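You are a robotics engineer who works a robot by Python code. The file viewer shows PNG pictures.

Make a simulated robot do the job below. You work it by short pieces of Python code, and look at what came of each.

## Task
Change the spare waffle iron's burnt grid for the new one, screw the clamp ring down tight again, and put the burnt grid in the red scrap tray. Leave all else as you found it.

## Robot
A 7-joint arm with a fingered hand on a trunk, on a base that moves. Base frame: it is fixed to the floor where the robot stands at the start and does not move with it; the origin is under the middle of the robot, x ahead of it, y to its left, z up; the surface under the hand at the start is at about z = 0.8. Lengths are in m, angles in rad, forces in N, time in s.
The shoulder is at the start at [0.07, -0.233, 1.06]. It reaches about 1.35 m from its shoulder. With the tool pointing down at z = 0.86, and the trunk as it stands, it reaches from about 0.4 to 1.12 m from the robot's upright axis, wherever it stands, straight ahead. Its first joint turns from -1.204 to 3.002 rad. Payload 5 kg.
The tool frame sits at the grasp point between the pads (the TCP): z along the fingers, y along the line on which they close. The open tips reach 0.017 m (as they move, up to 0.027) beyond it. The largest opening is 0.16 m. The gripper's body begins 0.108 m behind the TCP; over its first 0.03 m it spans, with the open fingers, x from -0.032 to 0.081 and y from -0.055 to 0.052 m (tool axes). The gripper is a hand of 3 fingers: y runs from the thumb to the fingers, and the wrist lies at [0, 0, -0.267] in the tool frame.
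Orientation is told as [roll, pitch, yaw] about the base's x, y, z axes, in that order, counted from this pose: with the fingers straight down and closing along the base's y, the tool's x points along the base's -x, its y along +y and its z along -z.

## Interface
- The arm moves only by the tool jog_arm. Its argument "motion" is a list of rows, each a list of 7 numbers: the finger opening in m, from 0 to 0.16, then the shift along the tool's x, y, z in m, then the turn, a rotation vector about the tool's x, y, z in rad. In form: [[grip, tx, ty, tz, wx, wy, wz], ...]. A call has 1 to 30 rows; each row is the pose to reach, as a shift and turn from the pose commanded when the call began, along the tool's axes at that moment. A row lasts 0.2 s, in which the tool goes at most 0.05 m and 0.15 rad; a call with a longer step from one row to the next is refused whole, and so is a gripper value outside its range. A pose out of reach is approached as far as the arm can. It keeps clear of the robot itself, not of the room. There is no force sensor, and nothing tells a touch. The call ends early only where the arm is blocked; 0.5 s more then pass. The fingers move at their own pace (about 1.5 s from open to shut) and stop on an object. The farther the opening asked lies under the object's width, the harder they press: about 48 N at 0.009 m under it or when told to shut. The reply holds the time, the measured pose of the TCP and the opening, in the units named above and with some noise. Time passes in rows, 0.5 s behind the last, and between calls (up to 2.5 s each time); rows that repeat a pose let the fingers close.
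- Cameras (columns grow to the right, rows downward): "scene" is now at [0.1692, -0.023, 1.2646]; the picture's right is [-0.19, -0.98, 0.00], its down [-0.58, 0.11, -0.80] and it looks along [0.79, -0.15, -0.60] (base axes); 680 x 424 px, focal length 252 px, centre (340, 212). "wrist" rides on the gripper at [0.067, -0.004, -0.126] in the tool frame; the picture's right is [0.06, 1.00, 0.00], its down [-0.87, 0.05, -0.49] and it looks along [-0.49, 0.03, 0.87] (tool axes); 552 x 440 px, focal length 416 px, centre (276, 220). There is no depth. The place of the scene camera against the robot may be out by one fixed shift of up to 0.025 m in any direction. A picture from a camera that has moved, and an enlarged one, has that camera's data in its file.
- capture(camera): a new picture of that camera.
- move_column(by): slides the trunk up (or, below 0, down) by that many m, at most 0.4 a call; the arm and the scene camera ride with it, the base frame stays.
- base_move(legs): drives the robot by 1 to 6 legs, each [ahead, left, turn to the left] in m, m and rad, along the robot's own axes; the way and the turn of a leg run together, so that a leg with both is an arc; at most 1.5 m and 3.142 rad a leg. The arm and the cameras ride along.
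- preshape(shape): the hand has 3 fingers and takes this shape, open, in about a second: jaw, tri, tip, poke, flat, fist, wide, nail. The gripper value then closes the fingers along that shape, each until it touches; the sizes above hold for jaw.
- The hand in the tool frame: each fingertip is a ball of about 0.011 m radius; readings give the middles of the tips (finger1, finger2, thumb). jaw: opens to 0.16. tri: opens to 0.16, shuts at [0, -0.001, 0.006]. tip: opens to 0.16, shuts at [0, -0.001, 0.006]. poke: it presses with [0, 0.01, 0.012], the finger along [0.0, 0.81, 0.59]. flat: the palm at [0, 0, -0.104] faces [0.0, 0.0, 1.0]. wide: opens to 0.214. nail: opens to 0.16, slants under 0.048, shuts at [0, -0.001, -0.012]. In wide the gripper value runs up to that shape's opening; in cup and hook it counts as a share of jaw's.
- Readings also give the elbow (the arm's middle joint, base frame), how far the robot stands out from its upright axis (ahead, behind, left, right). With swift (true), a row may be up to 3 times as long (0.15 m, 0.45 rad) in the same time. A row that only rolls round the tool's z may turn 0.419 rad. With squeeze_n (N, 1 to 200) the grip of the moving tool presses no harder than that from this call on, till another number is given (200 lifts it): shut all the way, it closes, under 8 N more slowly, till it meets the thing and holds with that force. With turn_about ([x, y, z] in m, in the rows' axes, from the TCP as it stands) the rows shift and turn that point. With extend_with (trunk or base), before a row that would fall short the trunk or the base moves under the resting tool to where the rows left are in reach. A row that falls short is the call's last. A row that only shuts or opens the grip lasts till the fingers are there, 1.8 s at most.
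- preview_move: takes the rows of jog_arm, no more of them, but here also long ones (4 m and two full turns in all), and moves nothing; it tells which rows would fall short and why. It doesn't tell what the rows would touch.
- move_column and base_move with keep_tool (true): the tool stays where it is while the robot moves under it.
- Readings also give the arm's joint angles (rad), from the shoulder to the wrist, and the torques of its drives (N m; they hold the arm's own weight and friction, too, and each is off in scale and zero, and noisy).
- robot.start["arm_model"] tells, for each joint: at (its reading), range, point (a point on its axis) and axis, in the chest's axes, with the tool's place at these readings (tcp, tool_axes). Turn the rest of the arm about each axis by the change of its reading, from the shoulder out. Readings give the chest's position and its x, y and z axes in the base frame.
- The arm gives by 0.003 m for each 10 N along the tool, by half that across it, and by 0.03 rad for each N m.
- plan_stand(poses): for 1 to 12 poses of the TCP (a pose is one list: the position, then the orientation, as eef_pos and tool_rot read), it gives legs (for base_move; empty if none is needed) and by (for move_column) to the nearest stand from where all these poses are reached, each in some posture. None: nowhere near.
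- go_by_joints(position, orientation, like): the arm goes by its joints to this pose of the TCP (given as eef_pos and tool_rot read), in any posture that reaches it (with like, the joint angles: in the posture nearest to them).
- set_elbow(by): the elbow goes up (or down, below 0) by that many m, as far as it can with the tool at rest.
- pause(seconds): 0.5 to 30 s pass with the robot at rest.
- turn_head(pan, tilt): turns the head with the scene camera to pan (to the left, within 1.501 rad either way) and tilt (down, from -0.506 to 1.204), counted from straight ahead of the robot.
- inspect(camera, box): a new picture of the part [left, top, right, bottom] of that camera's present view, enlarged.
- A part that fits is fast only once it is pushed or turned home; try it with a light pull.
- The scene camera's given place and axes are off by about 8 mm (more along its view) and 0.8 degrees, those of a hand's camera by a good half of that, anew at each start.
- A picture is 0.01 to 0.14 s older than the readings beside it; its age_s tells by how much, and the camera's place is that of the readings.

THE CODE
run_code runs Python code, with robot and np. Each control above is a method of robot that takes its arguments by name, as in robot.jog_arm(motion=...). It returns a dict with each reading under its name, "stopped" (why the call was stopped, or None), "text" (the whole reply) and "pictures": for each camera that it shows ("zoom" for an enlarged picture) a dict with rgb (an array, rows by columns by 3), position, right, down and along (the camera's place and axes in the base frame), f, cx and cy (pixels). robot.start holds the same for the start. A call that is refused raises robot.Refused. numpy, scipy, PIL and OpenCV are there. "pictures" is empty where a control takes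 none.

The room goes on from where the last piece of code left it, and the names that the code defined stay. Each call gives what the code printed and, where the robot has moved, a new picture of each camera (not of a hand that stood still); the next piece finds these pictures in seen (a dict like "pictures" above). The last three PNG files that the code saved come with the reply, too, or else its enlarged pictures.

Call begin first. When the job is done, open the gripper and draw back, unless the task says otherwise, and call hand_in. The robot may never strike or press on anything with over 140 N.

Request:
begin()

```text
The code runs in /workdir/runs/start0.
time: 0.0
eef_pos: [0.6441, 0.2585, 1.0392]
tool_rot: [0.0, 0.003, 0.0]
opening: 0.16
shape: jaw
fingertips: [[0.0146, 0.09, 0.007], [-0.0148, 0.0901, 0.0074], [0.0001, -0.0918, 0.0057]]
joint angles: [2.227, -0.065, -1.691, 1.494, -1.461, 0.661, 1.555]
joint torques: [31.0, 7.27, 16.09, -18.17, -0.29, -0.65, -0.17]
elbow: [0.516, -0.1605, 1.3976]
trunk travel left (down, up): [-0.45, 0.49]
robot x, y, heading: [0.0022, -0.0039, -0.001]
stands out: [0.697, 0.28, 0.362, 0.307]
chest position: [0.0047, -0.0002, 1.0591]
chest axes: [[1.0, 0.0, -0.0043], [0.0, 1.0, 0.0007], [0.0043, -0.0007, 1.0]]
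head pan, tilt: [-0.192, 0.634]
at 0 s; pictures: scene, wrist
```

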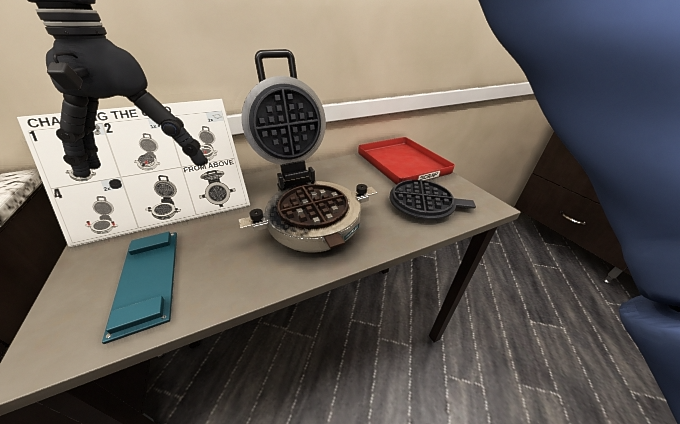

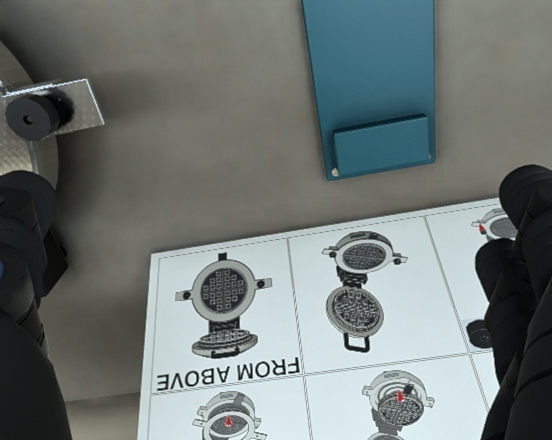

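```python
from PIL import Image
import numpy as np
print(robot.start.keys())
print(robot.start['arm_model'])
def sv(p,name,s=1):
    im=Image.fromarray(p['rgb'].astype(np.uint8))
    if s!=1: im=im.resize((int(im.width*s),int(im.height*s)),Image.LANCZOS)
    im.save(name)
r=robot.inspect(camera='scene',box=[10,90,260,250])
print(r['text']); print(r['pictures'].keys())
sv(r['pictures']['zoom'],'a.png')
r=robot.inspect(camera='scene',box=[230,140,390,270])
sv(r['pictures']['zoom'],'b.png')
r=robot.inspect(camera='scene',box=[350,130,490,240])
sv(r['pictures']['zoom'],'c.png')
```

```text
dict_keys(['stopped', 'text', 'time', 'eef_pos', 'tool_rot', 'opening', 'shape', 'fingertips', 'joint angles', 'joint torques', 'elbow', 'trunk travel left (down, up)', 'robot x, y, heading', 'stands out', 'chest position', 'chest axes', 'head pan, tilt', 'pictures', 'arm_model'])
{'at': [2.22634, -0.0644, -1.69087, 1.49383, -1.46049, 0.66131, 1.55544], 'range': [[-1.15192, 2.96706], [-0.40143, 2.56563], [-2.56563, 2.56563], [0.03491, 2.51327], [-1.46608, 1.46608], [-2.00713, 2.00713], [-3.00197, 3.00197]], 'point': [[0.0654, -0.1446, 0.0009], [0.0654, -0.2325, 0.001], [0.1983, -0.2216, 0.104], [0.5091, -0.1588, 0.3394], [0.574, 0.2619, 0.3258], [0.6325, 0.2609, 0.2519], [0.6329, 0.2609, 0.1969]], 'axis': [[0.0, -1.0, 0.0007], [0.613, -0.0005, -0.7901], [0.7884, 0.0648, 0.6117], [-0.6147, 0.1201, 0.7796], [0.7844, -0.0115, 0.6202], [0.0153, 0.9999, -0.0008], [0.0077, -0.0009, -1.0]], 'slides': [False, False, False, False, False, False, False], 'tcp': [0.6345, 0.2607, -0.0148], 'tool_axes': [[-1.0, -0.0001, -0.0077], [-0.0001, 1.0, -0.0009], [0.0077, -0.0009, -1.0]]}
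2.65 times; it has an f, cx and cy of its own
dict_keys(['zoom'])
at 0 s; pictures: a.png, b.png, c.png
```

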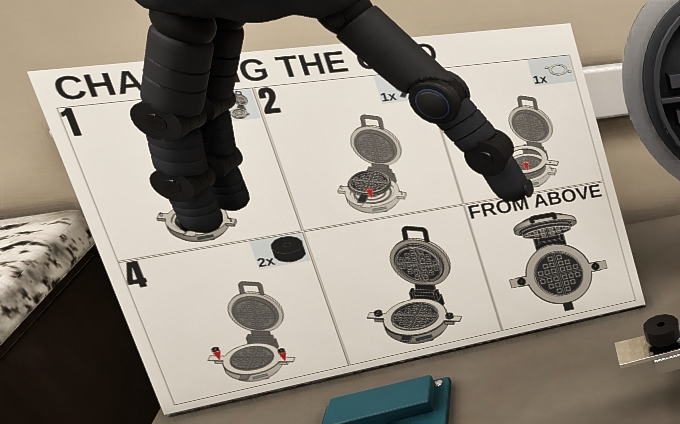

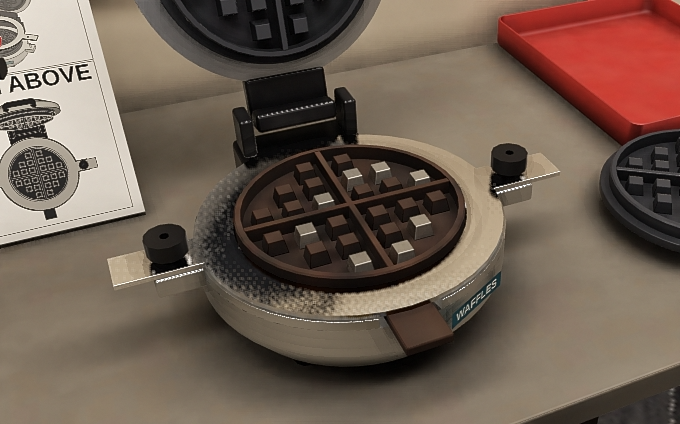

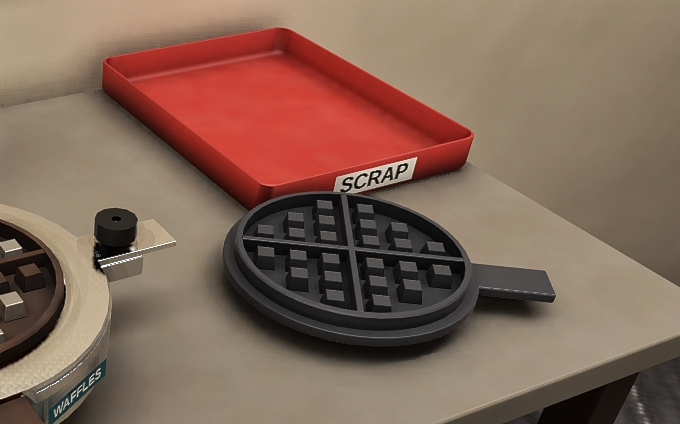

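```python
from scipy.spatial.transform import Rotation as Rot
import cv2, time
R0=np.diag([-1.,1,-1])
def rpy2R(rpy): return Rot.from_euler('xyz',rpy).as_matrix()@R0
def R2rpy(R): return Rot.from_matrix(R@R0.T).as_euler('xyz')
S={'last':robot.start}
S['p']=np.array(robot.start['eef_pos']); S['R']=rpy2R(robot.start['tool_rot']); S['g']=0.16
def upd(r):
    S['last']=r
    return r
def st(r=None):
    r=r or S['last']
    print('t',r['time'],'pos',r['eef_pos'],'rot',r['tool_rot'],'open',r['opening'],'stop',r['stopped'],'\n  q',r['joint angles'],'tq',r['joint torques'],'elbow',r['elbow'])
def ray(p,u,v):
    d=np.array(p['along'])+np.array(p['right'])*(u-p['cx'])/p['f']+np.array(p['down'])*(v-p['cy'])/p['f']
    return np.array(p['position']),d/np.linalg.norm(d)
def onz(p,u,v,z):
    o,d=ray(p,u,v); return o+d*(z-o[2])/d[2]
def proj(p,X):
    d=np.array(X)-np.array(p['position']); z=d@np.array(p['along'])
    return np.array([p['cx']+p['f']*(d@np.array(p['right']))/z,p['cy']+p['f']*(d@np.array(p['down']))/z]).T
def tri(obs):
    A=np.zeros((3,3));b=np.zeros(3)
    for p,u,v in obs:
        o,d=ray(p,u,v);M=np.eye(3)-np.outer(d,d);A+=M;b+=M@o
    X=np.linalg.solve(A,b)
    return X,[np.round(proj(p,X)-[u,v],1) for p,u,v in obs]
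p0=robot.start['pictures']['scene']; w0=robot.start['pictures']['wrist']
print({k:v for k,v in p0.items() if k!='rgb'})
for n,(u,v) in dict(nutL=(256,211),nutR=(362,186),grid=(313,202),new=(422,195),tray=(405,158),teal=(145,285),tcorner=(520,212)).items():
    print(n,onz(p0,u,v,0.8).round(3),onz(p0,u,v,0.87).round(3))
print(tri([(p0,256,211),(w0,28,119)]))
print(tri([(p0,173,236),(w0,335,172)]))
```

```text
{'position': array([ 0.1692, -0.023 ,  1.2646]), 'right': array([-1.909e-01, -9.816e-01,  2.000e-04]), 'down': array([-0.5843,  0.1135, -0.8036]), 'along': array([ 0.7888, -0.1535, -0.5952]), 'f': 252.2, 'cx': 340.0, 'cy': 212.0, 'age_s': 0.03}
nutL [0.84  0.113 0.8  ] [0.739 0.092 0.87 ]
nutR [ 0.924 -0.25   0.8  ] [ 0.81  -0.216  0.87 ]
grid [ 0.856 -0.067  0.8  ] [ 0.752 -0.06   0.87 ]
new [ 0.827 -0.436  0.8  ] [ 0.728 -0.373  0.87 ]
tray [ 1.119 -0.496  0.8  ] [ 0.976 -0.425  0.87 ]
teal [0.6   0.335 0.8  ] [0.535 0.281 0.87 ]
tcorner [ 0.679 -0.69   0.8  ] [ 0.602 -0.589  0.87 ]
(array([0.6697164 , 0.08898895, 0.90522126]), [array([-3.6,  4.9]), array([-18.2,  13.6])])
(array([0.71816686, 0.30884449, 0.83209637]), [array([-2.8,  1.4]), array([-7. ,  3.9])])
at 0 s; pictures: none, as the robot has not moved
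```

```python
print({k:v for k,v in w0.items() if k!='rgb'})
def rows_to(p,R,g=None,step=0.04,astep=0.12,p0=None,Rr=None,minrows=1):
    # rows relative to commanded pose
    pc,Rc=S['p'],S['R']
    ps=pc if p0 is None else p0; Rs=Rc if Rr is None else Rr
    g=S['g'] if g is None else g
    rv=Rot.from_matrix(Rs.T@R).as_rotvec()
    n=max(minrows,int(np.ceil(np.linalg.norm(p-ps)/step)),int(np.ceil(np.linalg.norm(rv)/astep)))
    out=[]
    for i in range(1,n+1):
        f=i/n
        out.append((ps+(p-ps)*f,Rs@Rot.from_rotvec(rv*f).as_matrix(),g))
    return out
def send(poses,**kw):
    r=None
    for k in range(0,len(poses),30):
        ch=poses[k:k+30]; pc,Rc=S['p'],S['R']
        rows=[[float(g)]+list(map(float,Rc.T@(p-pc)))+list(map(float,Rot.from_matrix(Rc.T@R).as_rotvec())) for p,R,g in ch]
        r=upd(robot.jog_arm(motion=rows,**kw))
        S['p'],S['R'],S['g']=np.array(ch[-1][0]),ch[-1][1],ch[-1][2]
        if r['stopped']:
            print('STOPPED',r['stopped'],r['text'][:400]); sync(); return r
    return r
def sync():
    r=S['last']; S['p']=np.array(r['eef_pos']); S['R']=rpy2R(r['tool_rot'])
def go(p=None,rpy=None,g=None,R=None,step=0.04,astep=0.12,minrows=1,**kw):
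    p=S['p'] if p is None else np.array(p,float)
    if R is None: R=S['R'] if rpy is None else rpy2R(rpy)
    return send(rows_to(p,R,g,step,astep,minrows=minrows),**kw)
def prev(p,rpy=None,R=None):
    if R is None: R=S['R'] if rpy is None else rpy2R(rpy)
    pc,Rc=S['p'],S['R']
    r=robot.preview_move(motion=[[S['g']]+list(map(float,Rc.T@(np.array(p)-pc)))+list(map(float,Rot.from_matrix(Rc.T@R).as_rotvec()))])
    print(r['text']); return r
r=go([0.60,0.2585,1.20],[0,0,0]); st()
print(r['text'])
r=robot.inspect(camera='scene',box=[10,90,260,250]); sv(r['pictures']['zoom'],'a.png',1.5)
r=robot.turn_head(pan=0.9,tilt=0.4); print(r['pictures'].keys()); sv(robot.capture(camera='scene')['pictures']['scene'],'b.png')
r=robot.turn_head(pan=-1.2,tilt=0.4); sv(robot.capture(camera='scene')['pictures']['scene'],'c.png')
r=robot.turn_head(pan=-0.1,tilt=0.634)
```

```text
{'position': array([0.5769, 0.2548, 1.166 ]), 'right': array([-6.130e-02,  9.982e-01,  2.000e-04]), 'down': array([0.8694, 0.0532, 0.4913]), 'along': array([ 0.4904,  0.0302, -0.871 ]), 'f': 416.1, 'cx': 276.0, 'cy': 220.0, 'age_s': 0.029}
t 2.2 pos [0.5959, 0.2621, 1.2016] rot [0.001, 0.003, 0.0] open 0.1601 stop None 
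  q [2.648, -0.124, -1.957, 1.426, -1.21, 1.129, 1.545] tq [22.37, 12.57, 6.61, -26.74, -0.24, -0.5, -0.1] elbow [0.3451, -0.1265, 1.5417]
time: 2.2
eef_pos: [0.5959, 0.2621, 1.2016]
tool_rot: [0.001, 0.003, 0.0]
opening: 0.1601
shape: jaw
fingertips: [[0.0145, 0.0898, 0.0059], [-0.0156, 0.0901, 0.0058], [0.0001, -0.0918, 0.0057]]
joint angles: [2.648, -0.124, -1.957, 1.426, -1.21, 1.129, 1.545]
joint torques: [22.37, 12.57, 6.61, -26.74, -0.24, -0.5, -0.1]
elbow: [0.3451, -0.1265, 1.5417]
joints allow a turn about the tool's z of: [1.571, -3.84]
trunk travel left (down, up): [-0.45, 0.49]
robot x, y, heading: [0.0022, -0.0039, -0.001]
stands out: [0.648, 0.28, 0.363, 0.311]
chest position: [0.0029, -0.0018, 1.0593]
chest axes: [[1.0, 0.0, -0.0034], [0.0, 1.0, 0.0005], [0.0034, -0.0005, 1.0]]
head pan, tilt: [-0.192, 0.634]
dict_keys([])
at 8 s; pictures: scene, wrist, a.png, b.png, c.png
```

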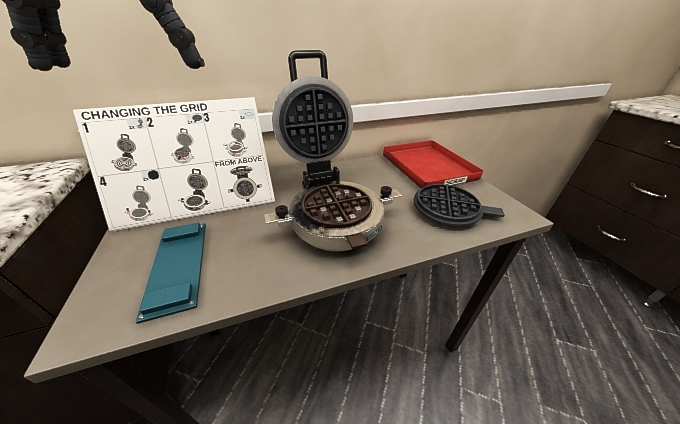

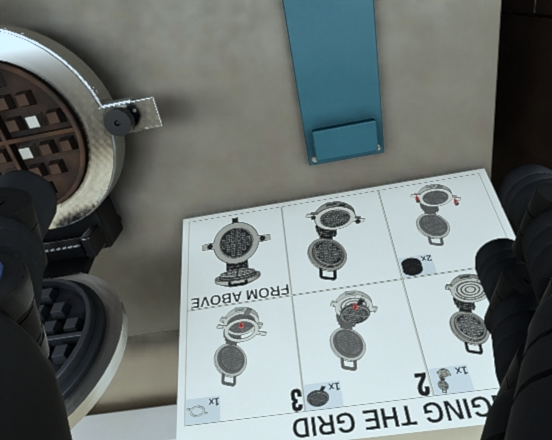

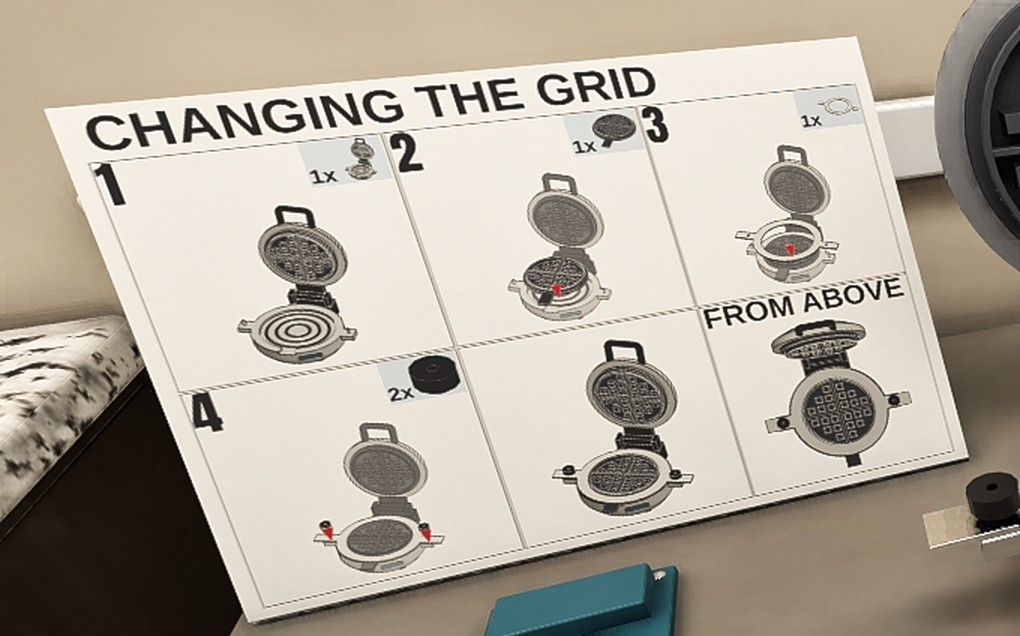

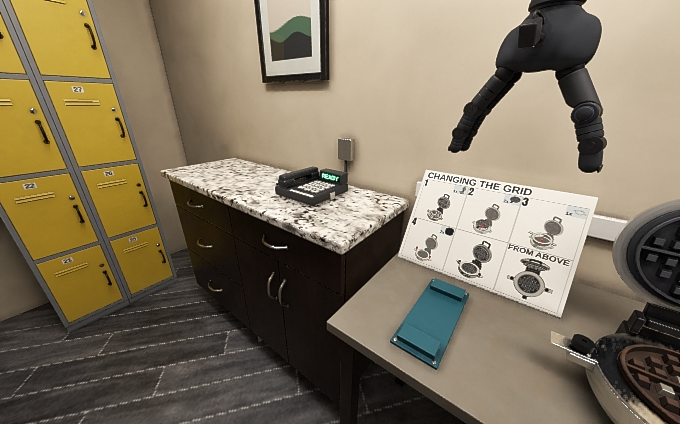

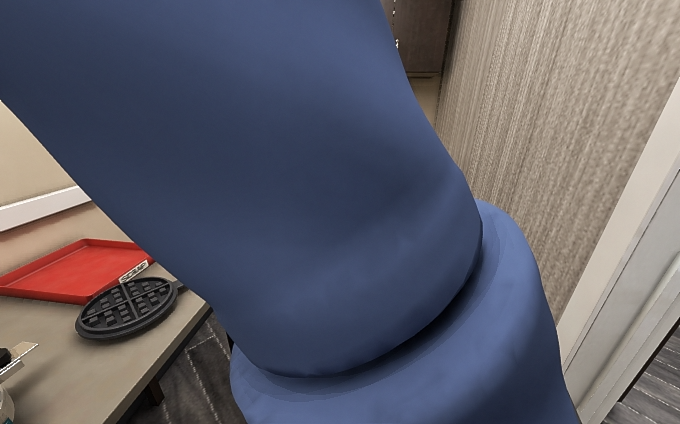

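```python
p1=seen['scene']; w1=seen['wrist']
def zoom(cam,box,name,s=1):
    r=robot.inspect(camera=cam,box=box); z=r['pictures']['zoom']; sv(z,name,s); return z
z=zoom('wrist',[180,180,400,310],'a.png',2)
z=zoom('wrist',[180,280,400,440],'b.png',2)
z=zoom('scene',[95,125,195,180],'c.png',2)
```

```text
at 8 s; pictures: a.png, b.png, c.png
```

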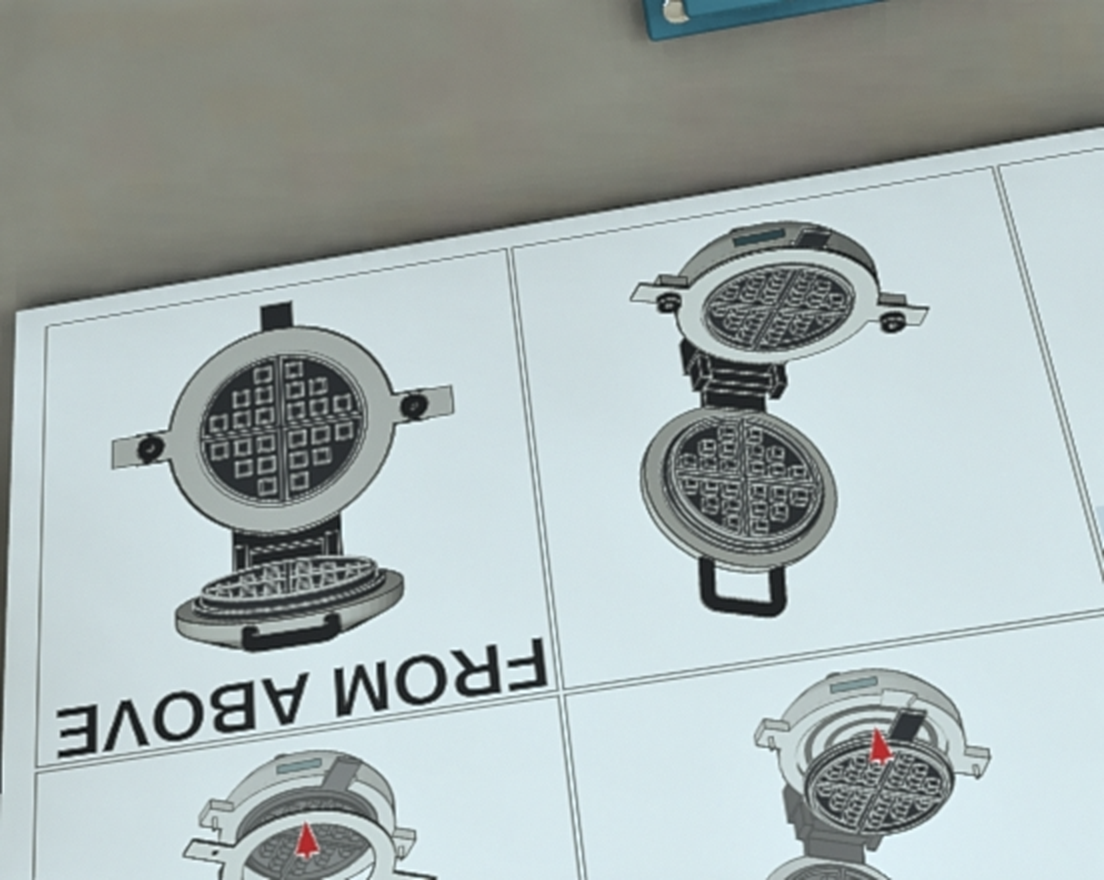

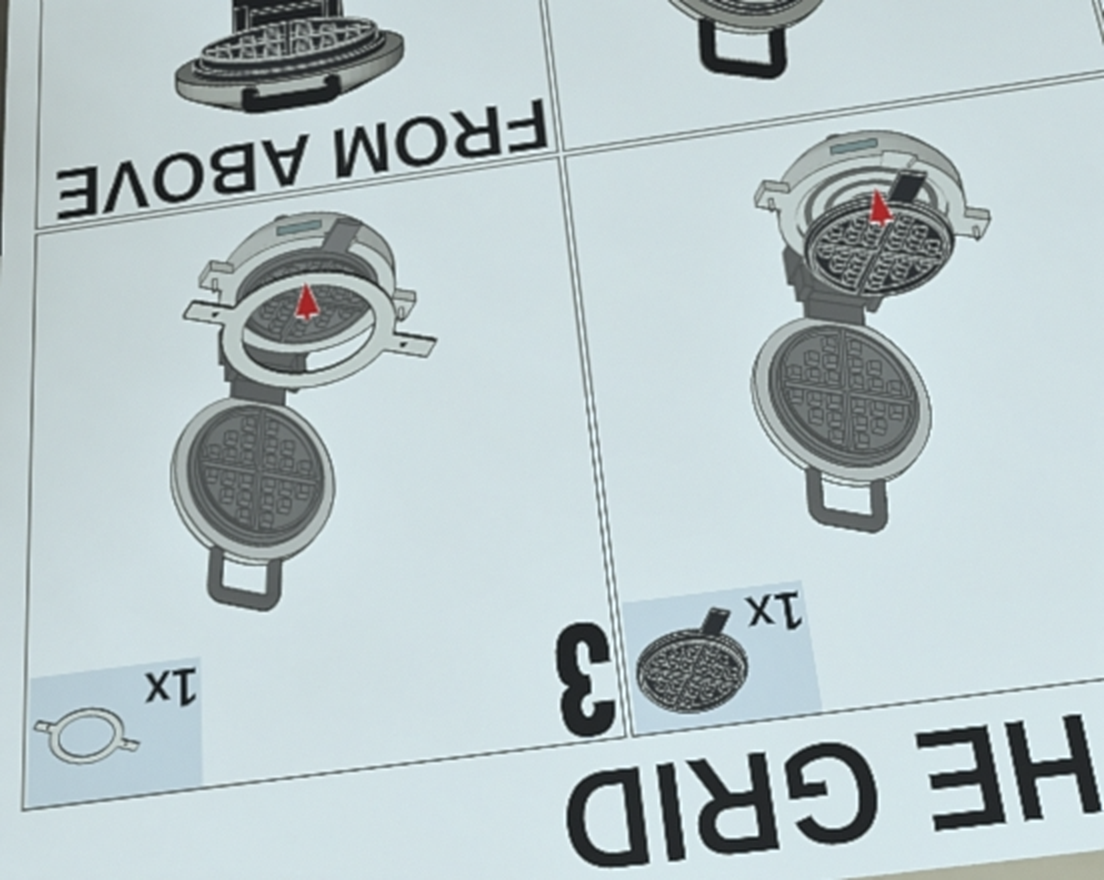

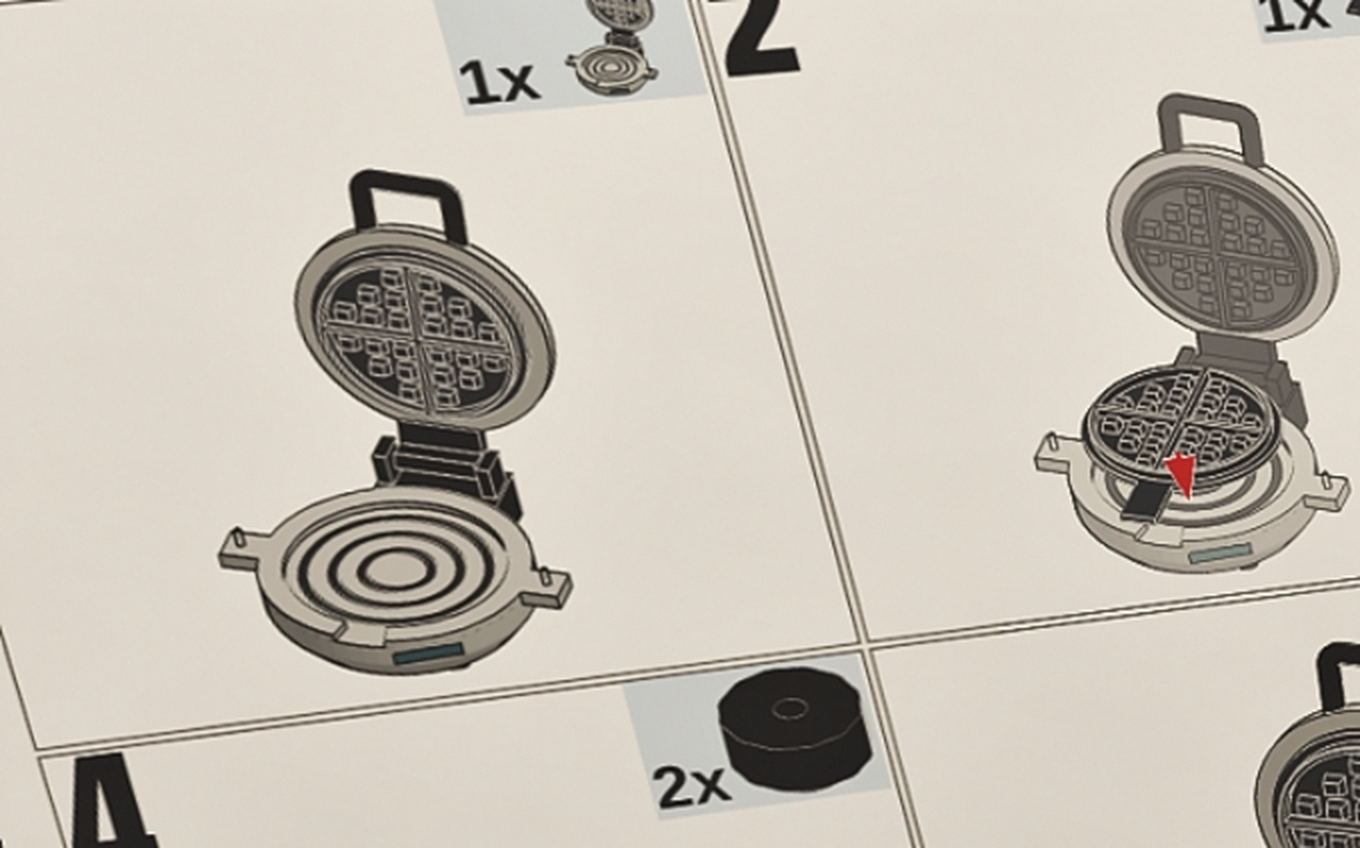

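```python
V=[]
def snap(name=None,cam='wrist',s=1):
    r=robot.capture(camera=cam); p=r['pictures'][cam]
    p=dict(p); p['cam']=cam
    p['keys']=[k for k in r.keys()]
    rr=r if 'eef_pos' in r else S['last']
    p['eef']=np.array(rr['eef_pos']); p['Rt']=rpy2R(rr['tool_rot']); p['cmd']=(S['p'].copy(),S['R'].copy()); p['q']=rr['joint angles']
    V.append(p)
    if name: sv(p,name,s)
    return len(V)-1
for i in range(4):
    r=upd(robot.pause(seconds=0.5)); print(r['eef_pos'],r['tool_rot'],r['chest position'],r['robot x, y, heading'],r['joint angles'])
i=snap(); print(V[i]['keys'],V[i]['position'])
i=snap(); print(V[i]['keys'],V[i]['position'])
go([0.60,0.05,1.12],[0,0,0]); st(); print(snap('a.png',s=2))
go([0.62,-0.15,1.12],[0,0,0]); st(); print(snap('b.png',s=2))
go([0.62,-0.38,1.12],[0,0,0]); st(); print(snap('c.png',s=2))
```

```text
[0.5961, 0.262, 1.2015] [0.001, 0.003, 0.0] [0.003, -0.0019, 1.0593] [0.0022, -0.0039, -0.001] [2.648, -0.124, -1.957, 1.426, -1.21, 1.129, 1.545]
[0.5961, 0.2621, 1.2015] [0.001, 0.003, 0.0] [0.003, -0.0019, 1.0593] [0.0022, -0.0039, -0.001] [2.648, -0.124, -1.957, 1.426, -1.21, 1.129, 1.545]
[0.5961, 0.2621, 1.2015] [0.001, 0.003, 0.0] [0.003, -0.0019, 1.0593] [0.0022, -0.0039, -0.001] [2.648, -0.124, -1.957, 1.426, -1.21, 1.129, 1.545]
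[0.5961, 0.2621, 1.2015] [0.001, 0.003, 0.0] [0.003, -0.0019, 1.0593] [0.0022, -0.0039, -0.001] [2.648, -0.124, -1.957, 1.426, -1.21, 1.129, 1.545]
['stopped', 'text', 'taken', 'pictures'] [0.5299 0.2554 1.3287]
['stopped', 'text', 'taken', 'pictures'] [0.5299 0.2554 1.3287]
t 12.4 pos [0.6001, 0.0538, 1.1232] rot [0.001, 0.003, 0.0] open 0.1601 stop None 
  q [2.601, 0.246, -1.99, 1.855, -1.147, 0.915, 1.593] tq [23.13, -0.24, 10.47, -23.6, -0.35, -0.73, 0.0] elbow [0.3657, -0.3385, 1.5265]
2
t 14.2 pos [0.6175, -0.1484, 1.1208] rot [0.001, 0.003, 0.0] open 0.1601 stop None 
  q [2.697, 0.499, -2.192, 1.958, -1.241, 0.88, 1.293] tq [21.4, -11.08, 11.49, -22.4, -0.4, -0.76, -0.05] elbow [0.31, -0.4761, 1.5078]
3
t 16.0 pos [0.6163, -0.3788, 1.1169] rot [0.001, 0.003, 0.0] open 0.1601 stop None 
  q [2.85, 0.717, -2.498, 1.922, -1.414, 0.813, 0.829] tq [19.48, -23.37, 12.77, -20.32, -0.46, -0.6, -0.07] elbow [0.2246, -0.5857, 1.4702]
4
at 16 s; pictures: scene, wrist, a.png, b.png, c.png
```

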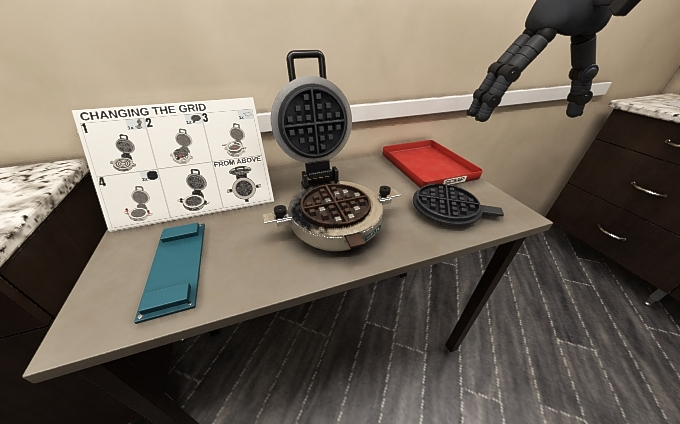

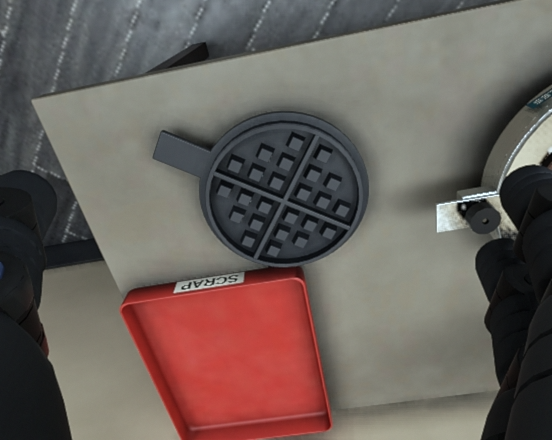

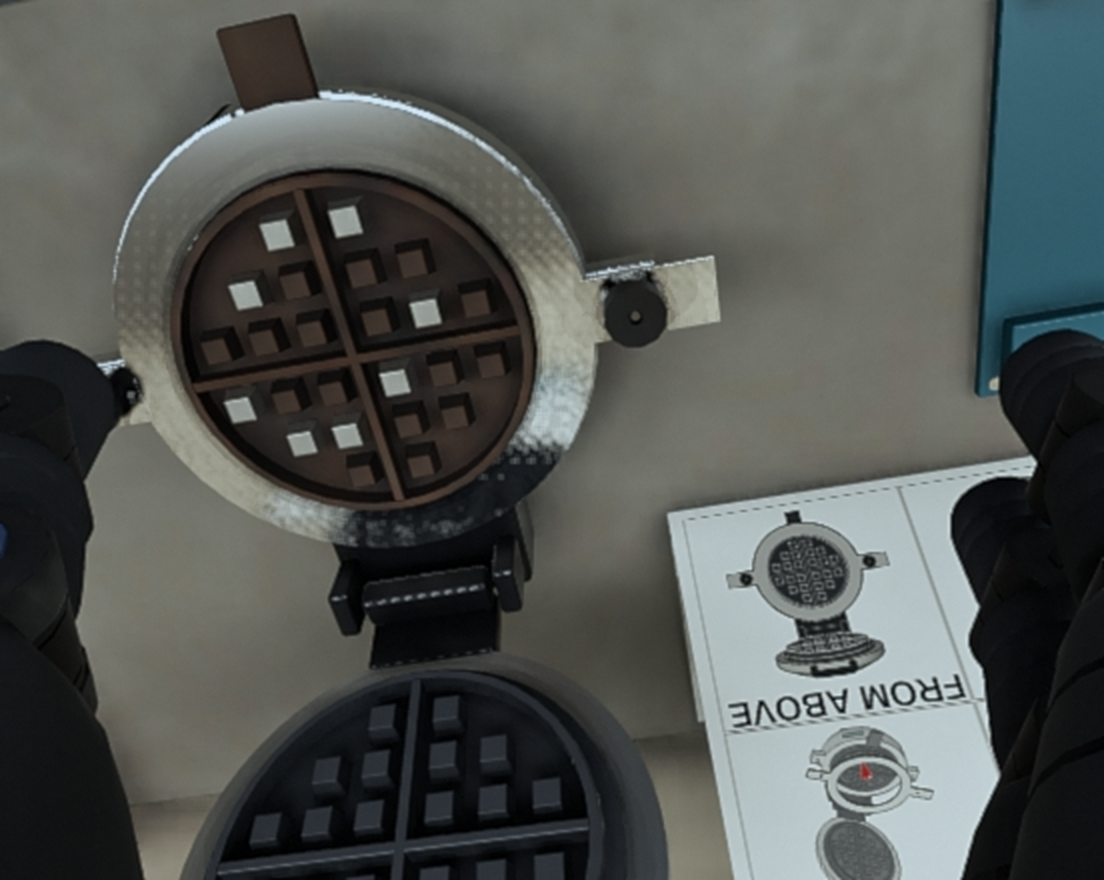

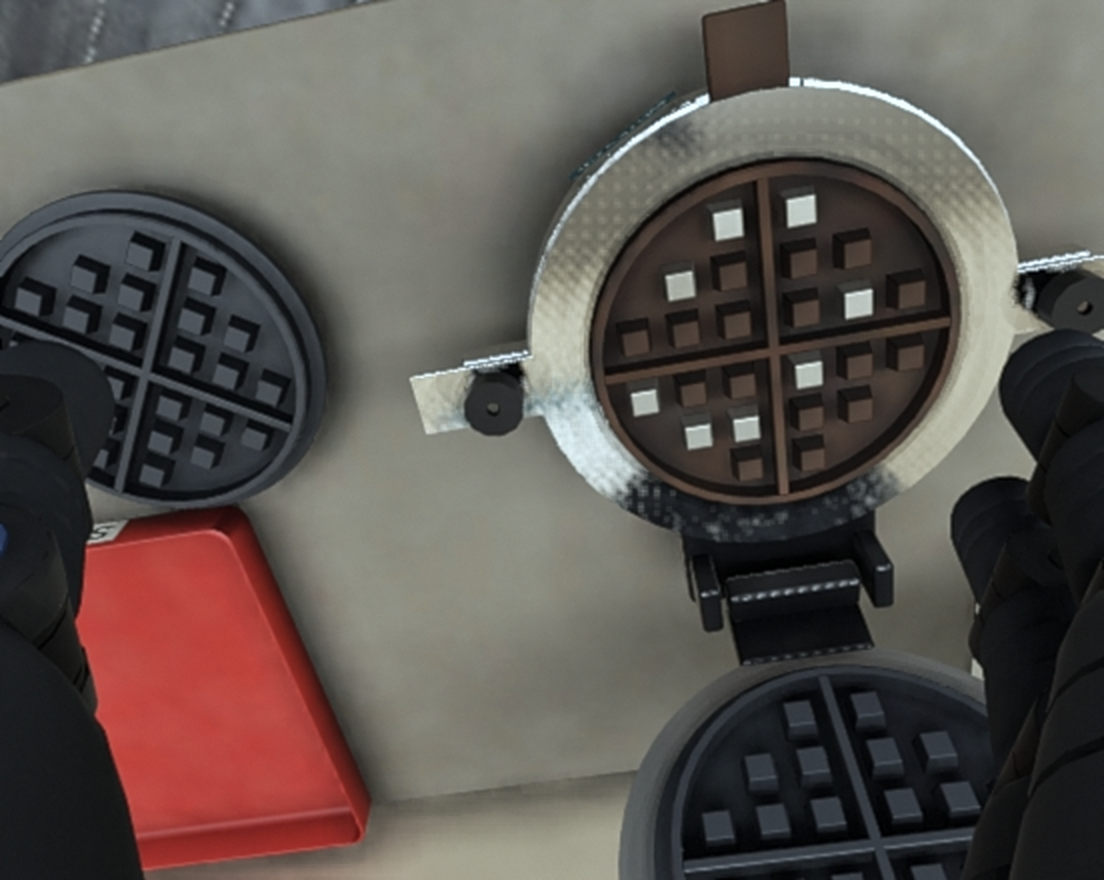

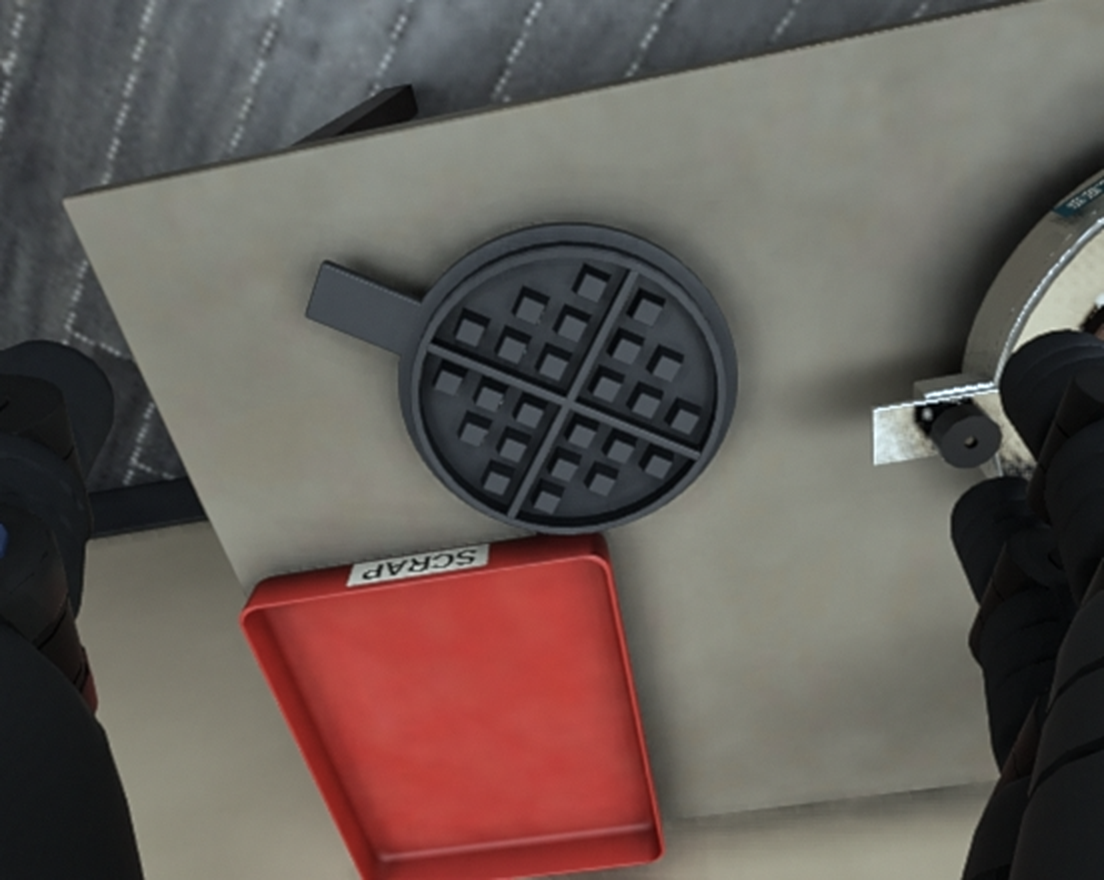

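```python
def camR(p): return np.array([p['right'],p['down'],p['along']]).T
for p in V:
    pc,Rc=p['cmd']
    print('eef-cmd',(p['eef']-pc).round(4),'cam in eef',(p['Rt'].T@(p['position']-p['eef'])).round(4),'cam in cmd',(Rc.T@(p['position']-pc)).round(4),Rot.from_matrix(Rc.T@camR(p)).as_rotvec().round(4))
print(R0.T@(w0['position']-np.array(robot.start['eef_pos'])),Rot.from_matrix(R0.T@camR(w0)).as_rotvec().round(4))
def T2(*a):
    X,res=tri([(V[i],u/2,v/2) for i,u,v in a]); return X.round(4),res
print('nutL',T2((2,635,317),(3,1085,307),(1,118*2,123*2)))
print('nutR',T2((3,493,408),(4,969,441)))
print('centre',T2((2,352,360),(3,773,352)))
print('tab1',T2((2,218,31),(3,702,16)))
print('earR',T2((3,411,378),(4,874,409)))
print('earL',T2((2,715,256),(1,154*2,96*2)))
print('newc',T2((3,143,375),(4,566,403)))
print('tray',T2((3,232,532),(4,606,560)))
```

```text
eef-cmd [-0.0039  0.0036  0.0015] cam in eef [ 0.0666 -0.0066 -0.127 ] cam in cmd [ 0.0701 -0.0031 -0.1287] [-0.412  -0.3866  1.4745]
eef-cmd [-0.0039  0.0036  0.0015] cam in eef [ 0.0666 -0.0066 -0.127 ] cam in cmd [ 0.0701 -0.0031 -0.1287] [-0.412  -0.3866  1.4745]
eef-cmd [0.0001 0.0038 0.0032] cam in eef [ 0.0689 -0.0053 -0.1273] cam in cmd [ 0.0684 -0.0016 -0.1307] [-0.4121 -0.3839  1.4735]
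eef-cmd [-0.0025  0.0016  0.0008] cam in eef [ 0.0669 -0.0043 -0.1259] cam in cmd [ 0.069  -0.0028 -0.1269] [-0.4121 -0.3847  1.4748]
eef-cmd [-0.0037  0.0012 -0.0031] cam in eef [ 0.0663 -0.0052 -0.1263] cam in cmd [ 0.0696 -0.0041 -0.1234] [-0.4106 -0.3833  1.4737]
[ 0.0672 -0.0037 -0.1268] [-0.4115 -0.3868  1.4735]
nutL (array([0.6673, 0.0955, 0.8914]), [array([-0.3,  0.9]), array([ 0.1, -0.5]), array([ 0.1, -0.4])])
nutR (array([ 0.735 , -0.1692,  0.8915]), [array([0. , 0.3]), array([ 0. , -0.4])])
centre (array([ 0.7017, -0.0373,  0.8803]), [array([0. , 0.7]), array([ 0. , -0.7])])
tab1 (array([ 0.5624, -0.0893,  0.8618]), [array([0.2, 0.9]), array([ 0.1, -0.9])])
earR (array([ 0.73  , -0.211 ,  0.8731]), [array([0., 0.]), array([ 0., -0.])])
earL (array([0.641 , 0.1314, 0.8744]), [array([-0.1,  0.1]), array([-0. , -0.1])])
newc (array([ 0.7558, -0.3629,  0.8336]), [array([0., 0.]), array([ 0., -0.])])
tray (array([ 0.8639, -0.3303,  0.8287]), [array([-0.1,  1.1]), array([ 0.1, -1.1])])
at 16 s; pictures: none, as the robot has not moved
```

```python
C0=np.array([0.7012,-0.037,0.]); th0=0.2504
def toI(X):
    d=np.array(X)-C0; c,s=np.cos(th0),np.sin(th0); return np.array([c*d[0]+s*d[1],-s*d[0]+c*d[1],d[2]])
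def frI(a,b,z):
    c,s=np.cos(th0),np.sin(th0); return C0+np.array([c*a-s*b,s*a+c*b,z])
for n,o in dict(lidc=[(2,402,858),(3,874,850)],lidbot=[(2,417,682),(3,824,679)],hinge=[(2,372,667),(3,740,663)],hb=[(2,347,632),(3,712,630)]).items():
    X,res=T2(*o); print(n,X,toI(X).round(3),res)
go([0.55,-0.2,1.12],[0,0,0])
for sh in ['tri','tip','nail','jaw']:
    r=upd(robot.preshape(shape=sh)); S['g']=0.16
    print(sh,r['opening'],r['fingertips'])
    for g in [0.08,0.05,0.04,0.028,0.015,0.0]:
        r=go(g=g,minrows=2); print('   ',g,r['opening'],r['fingertips'])
        if g==0.028: snap(sh+'.png')
ims=[Image.open(s+'.png') for s in ['tri','tip','nail','jaw']]
W=Image.new('RGB',(1104,880))
for i,im in enumerate(ims): W.paste(im,((i%2)*552,(i//2)*440))
W.save('a.png')
```

```text
lidc [0.8693 0.0047 1.0241] [ 1.730e-01 -1.000e-03  1.024e+00] [array([ 0.1, -1.1]), array([0.2, 1.1])]
lidbot [8.468e-01 6.000e-04 9.458e-01] [0.15  0.    0.946] [array([-0. ,  0.7]), array([-0.1, -0.7])]
hinge [ 0.8731 -0.0296  0.9103] [ 0.168 -0.035  0.91 ] [array([-0. ,  0.3]), array([-0. , -0.3])]
hb [ 0.86   -0.0451  0.8986] [ 0.152 -0.047  0.899] [array([-0.1,  0.9]), array([-0. , -0.9])]
tri 0.1601 [[0.0145, 0.0898, 0.0059], [-0.0156, 0.0901, 0.0058], [0.0001, -0.0918, 0.0057]]
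    0.08 0.0791 [[0.0141, 0.051, 0.0059], [-0.0145, 0.0503, 0.0063], [-0.0005, -0.0525, 0.0045]]
    0.05 0.0499 [[0.0154, 0.035, 0.0059], [-0.0152, 0.0349, 0.0059], [0.0003, -0.0364, 0.0039]]
    0.04 0.0377 [[0.0148, 0.0281, 0.0063], [-0.0149, 0.0276, 0.0064], [0.0007, -0.0291, 0.0046]]
    0.028 0.0264 [[0.0151, 0.0243, 0.0053], [-0.0143, 0.024, 0.0066], [-0.0004, -0.0246, 0.0047]]
    0.015 0.0155 [[0.0147, 0.0165, 0.0057], [-0.0152, 0.0166, 0.0059], [-0.0004, -0.0191, 0.0052]]
    0.0 0.0001 [[0.0153, 0.004, 0.004], [-0.0151, 0.0039, 0.004], [0.0003, -0.0008, 0.0009]]
tip 0.1599 [[0.0145, 0.0864, 0.0086], [-0.0147, 0.0872, 0.0082], [-0.0004, -0.0887, 0.0076]]
    0.08 0.0792 [[0.015, 0.0504, 0.0057], [-0.0153, 0.0498, 0.0058], [-0.0001, -0.0516, 0.0046]]
    0.05 0.0477 [[0.0153, 0.0349, 0.0059], [-0.0148, 0.0345, 0.0054], [0.0, -0.0361, 0.005]]
    0.04 0.0391 [[0.0137, 0.03, 0.0069], [-0.0144, 0.0307, 0.0074], [-0.0003, -0.0314, 0.0053]]
    0.028 0.0245 [[0.0148, 0.0202, 0.0052], [-0.015, 0.0201, 0.006], [-0.0004, -0.021, 0.0026]]
    0.015 0.0151 [[0.0153, 0.0176, 0.0063], [-0.0148, 0.018, 0.0061], [-0.0009, -0.0187, 0.005]]
    0.0 0.0 [[0.0148, 0.0028, 0.0036], [-0.0154, 0.0034, 0.0037], [-0.0008, -0.0032, 0.0026]]
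nail 0.1601 [[0.0148, 0.0872, 0.0078], [-0.0147, 0.0865, 0.0079], [0.0002, -0.0873, 0.0071]]
    0.08 0.0787 [[0.0145, 0.0503, 0.0051], [-0.0144, 0.0499, 0.006], [0.0004, -0.0506, 0.0047]]
    0.05 0.0498 [[0.0152, 0.0351, -0.0102], [-0.0143, 0.035, -0.0099], [0.0003, -0.0374, -0.0118]]
    0.04 0.04 [[0.0146, 0.0312, -0.012], [-0.0151, 0.0308, -0.0117], [-0.0004, -0.0325, -0.0125]]
    0.028 0.0263 [[0.0152, 0.0239, -0.012], [-0.0155, 0.0243, -0.0117], [-0.0006, -0.0249, -0.0129]]
    0.015 0.0134 [[0.0146, 0.0167, -0.0114], [-0.015, 0.0175, -0.012], [-0.0005, -0.0191, -0.0126]]
    0.0 0.0 [[0.0153, 0.0019, -0.0153], [-0.0142, 0.0017, -0.0149], [-0.0003, -0.0039, -0.017]]
jaw 0.1491 [[0.0148, 0.087, 0.0072], [-0.0154, 0.0859, 0.008], [0.0005, -0.0857, 0.0067]]
    0.08 0.0791 [[0.0153, 0.0503, 0.0059], [-0.0151, 0.0504, 0.0061], [0.0002, -0.0521, 0.0046]]
    0.05 0.0495 [[0.0148, 0.0348, 0.0063], [-0.0143, 0.0349, 0.0069], [0.0008, -0.0364, 0.0048]]
    0.04 0.0414 [[0.015, 0.031, 0.0066], [-0.0152, 0.0299, 0.0059], [-0.0001, -0.0317, 0.0041]]
    0.028 0.0274 [[0.0151, 0.0241, 0.0061], [-0.0145, 0.0242, 0.0058], [0.0004, -0.0256, 0.0051]]
    0.015 0.0156 [[0.0152, 0.0168, 0.0059], [-0.0148, 0.0178, 0.0063], [0.0, -0.0188, 0.0048]]
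    0.0 0.0 [[0.0147, 0.003, 0.0043], [-0.0156, 0.0036, 0.0038], [-0.0001, -0.002, 0.0011]]
at 55 s; pictures: scene, wrist, nail.png, jaw.png, a.png
```

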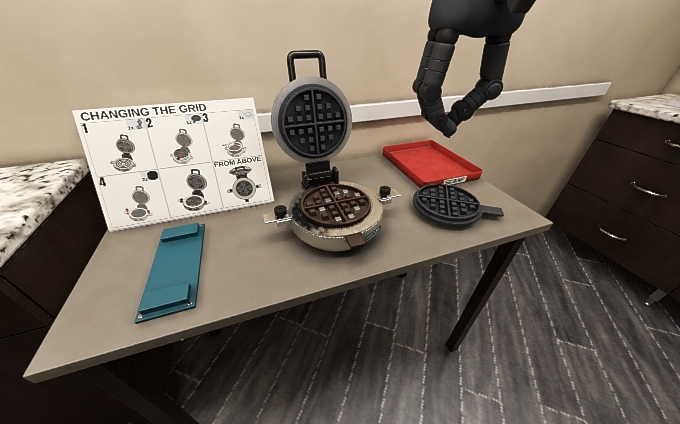

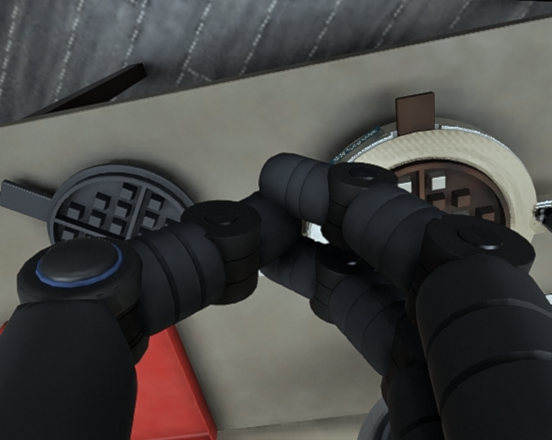

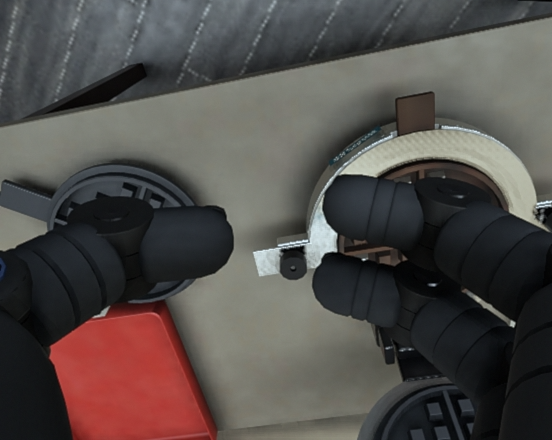

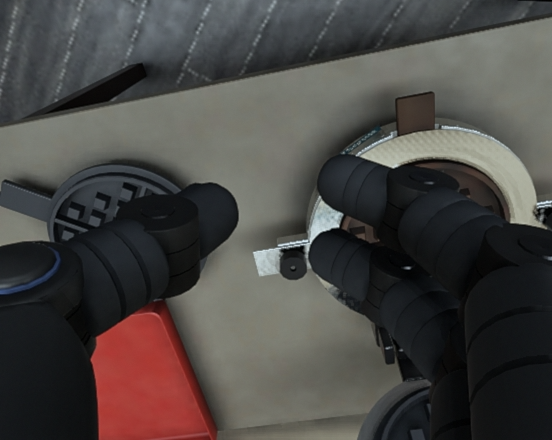

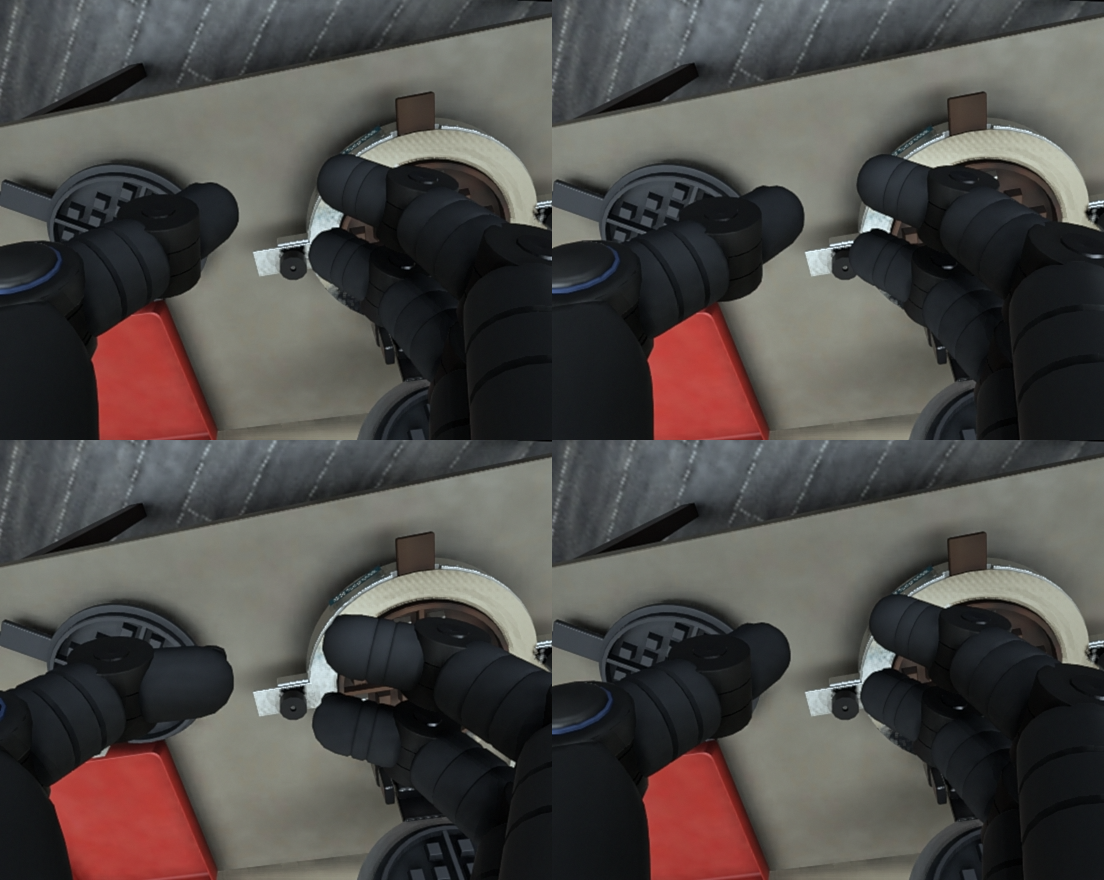

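```python
go(g=0.16,minrows=2)
cal=[]
def lookpose(X,yaw,dist=0.3,pitch=0,roll=0):
    R=rpy2R([roll,pitch,yaw])
    pt=np.array([0.067,-0.004,-0.126])+dist*np.array([-0.49,0.03,0.87])
    return np.array(X)-R@pt,R
Cg=frI(0,0,0.88)
for yaw,dist,pitch in [(0.25,0.3,0),(1.0,0.3,0),(1.7,0.33,0),(0.25,0.36,0.3),(-0.5,0.3,0),(-1.2,0.33,0),(0.25,0.3,-0.4)]:
    p,R=lookpose(Cg,yaw,dist,pitch)
    print(toI(p).round(3))
    r=go(p,R=R); 
    if r['stopped']: break
    upd(robot.pause(seconds=0.5)); st()
    cal.append(snap())
W=Image.new('RGB',(552*3,440*3))
for k,i in enumerate(cal): W.paste(Image.fromarray(V[i]['rgb']),((k%3)*552,(k//3)*440))
W.save('a.png'); print(cal)
```

```text
[-0.08  -0.005  1.015]
t 57.9 pos [0.6223, -0.0582, 1.0118] rot [0.004, 0.001, 0.248] open 0.1597 stop None 
  q [2.538, 0.403, -2.14, 2.035, -1.054, 0.721, 1.319] tq [24.8, -6.17, 13.13, -20.13, -0.17, -0.76, 0.07] elbow [0.3896, -0.4241, 1.4842]
[-0.055 -0.058  1.015]
t 60.2 pos [0.66, -0.1052, 1.0146] rot [-0.002, -0.005, 1.0] open 0.1597 stop None 
  q [2.525, 0.449, -2.187, 1.977, -1.114, 0.71, 0.428] tq [26.09, -8.78, 13.21, -20.2, -0.44, -0.79, 0.01] elbow [0.3891, -0.449, 1.4744]
[-0.006 -0.095  1.041]
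t 62.2 pos [0.718, -0.1285, 1.0411] rot [0.004, -0.002, 1.699] open 0.1597 stop None 
  q [2.531, 0.41, -2.26, 1.82, -1.145, 0.773, -0.431] tq [27.84, -8.79, 13.65, -20.21, -0.32, -0.73, 0.03] elbow [0.3913, -0.4291, 1.4777]
[-0.049 -0.007  1.091]
t 65.8 pos [0.6544, -0.0555, 1.0914] rot [-0.002, 0.298, 0.252] open 0.1597 stop None 
  q [2.569, 0.175, -2.302, 1.67, -1.307, 1.175, 0.869] tq [27.17, -2.03, 9.48, -23.04, -1.1, -0.41, -0.07] elbow [0.393, -0.3017, 1.5162]
[-0.062  0.051  1.015]
t 68.1 pos [0.6267, -0.0013, 1.0158] rot [0.0, -0.001, -0.503] open 0.1597 stop None 
  q [2.412, 0.358, -1.957, 1.967, -1.201, 0.689, 2.087] tq [26.32, -3.96, 14.06, -18.88, -0.3, -0.64, -0.16] elbow [0.4398, -0.3968, 1.4534]
[-0.017  0.093  1.041]
t 70.2 pos [0.6604, 0.0509, 1.0421] rot [0.004, -0.003, -1.203] open 0.1597 stop None 
  q [2.409, 0.251, -1.955, 1.815, -1.223, 0.74, 2.74] tq [28.12, -0.84, 15.24, -19.44, -0.13, -0.68, -0.09] elbow [0.4523, -0.3365, 1.4607]
[-0.126 -0.005  0.973]
t 73.7 pos [0.5793, -0.0715, 0.9741] rot [0.003, -0.4, 0.253] open 0.1597 stop None 
  q [2.543, 0.545, -2.037, 2.402, -1.021, 0.208, 1.581] tq [19.11, -11.1, 11.36, -19.41, -0.39, -1.01, 0.11] elbow [0.3609, -0.4952, 1.4611]
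[9, 10, 11, 12, 13, 14, 15]
at 74 s; pictures: scene, wrist, a.png
```

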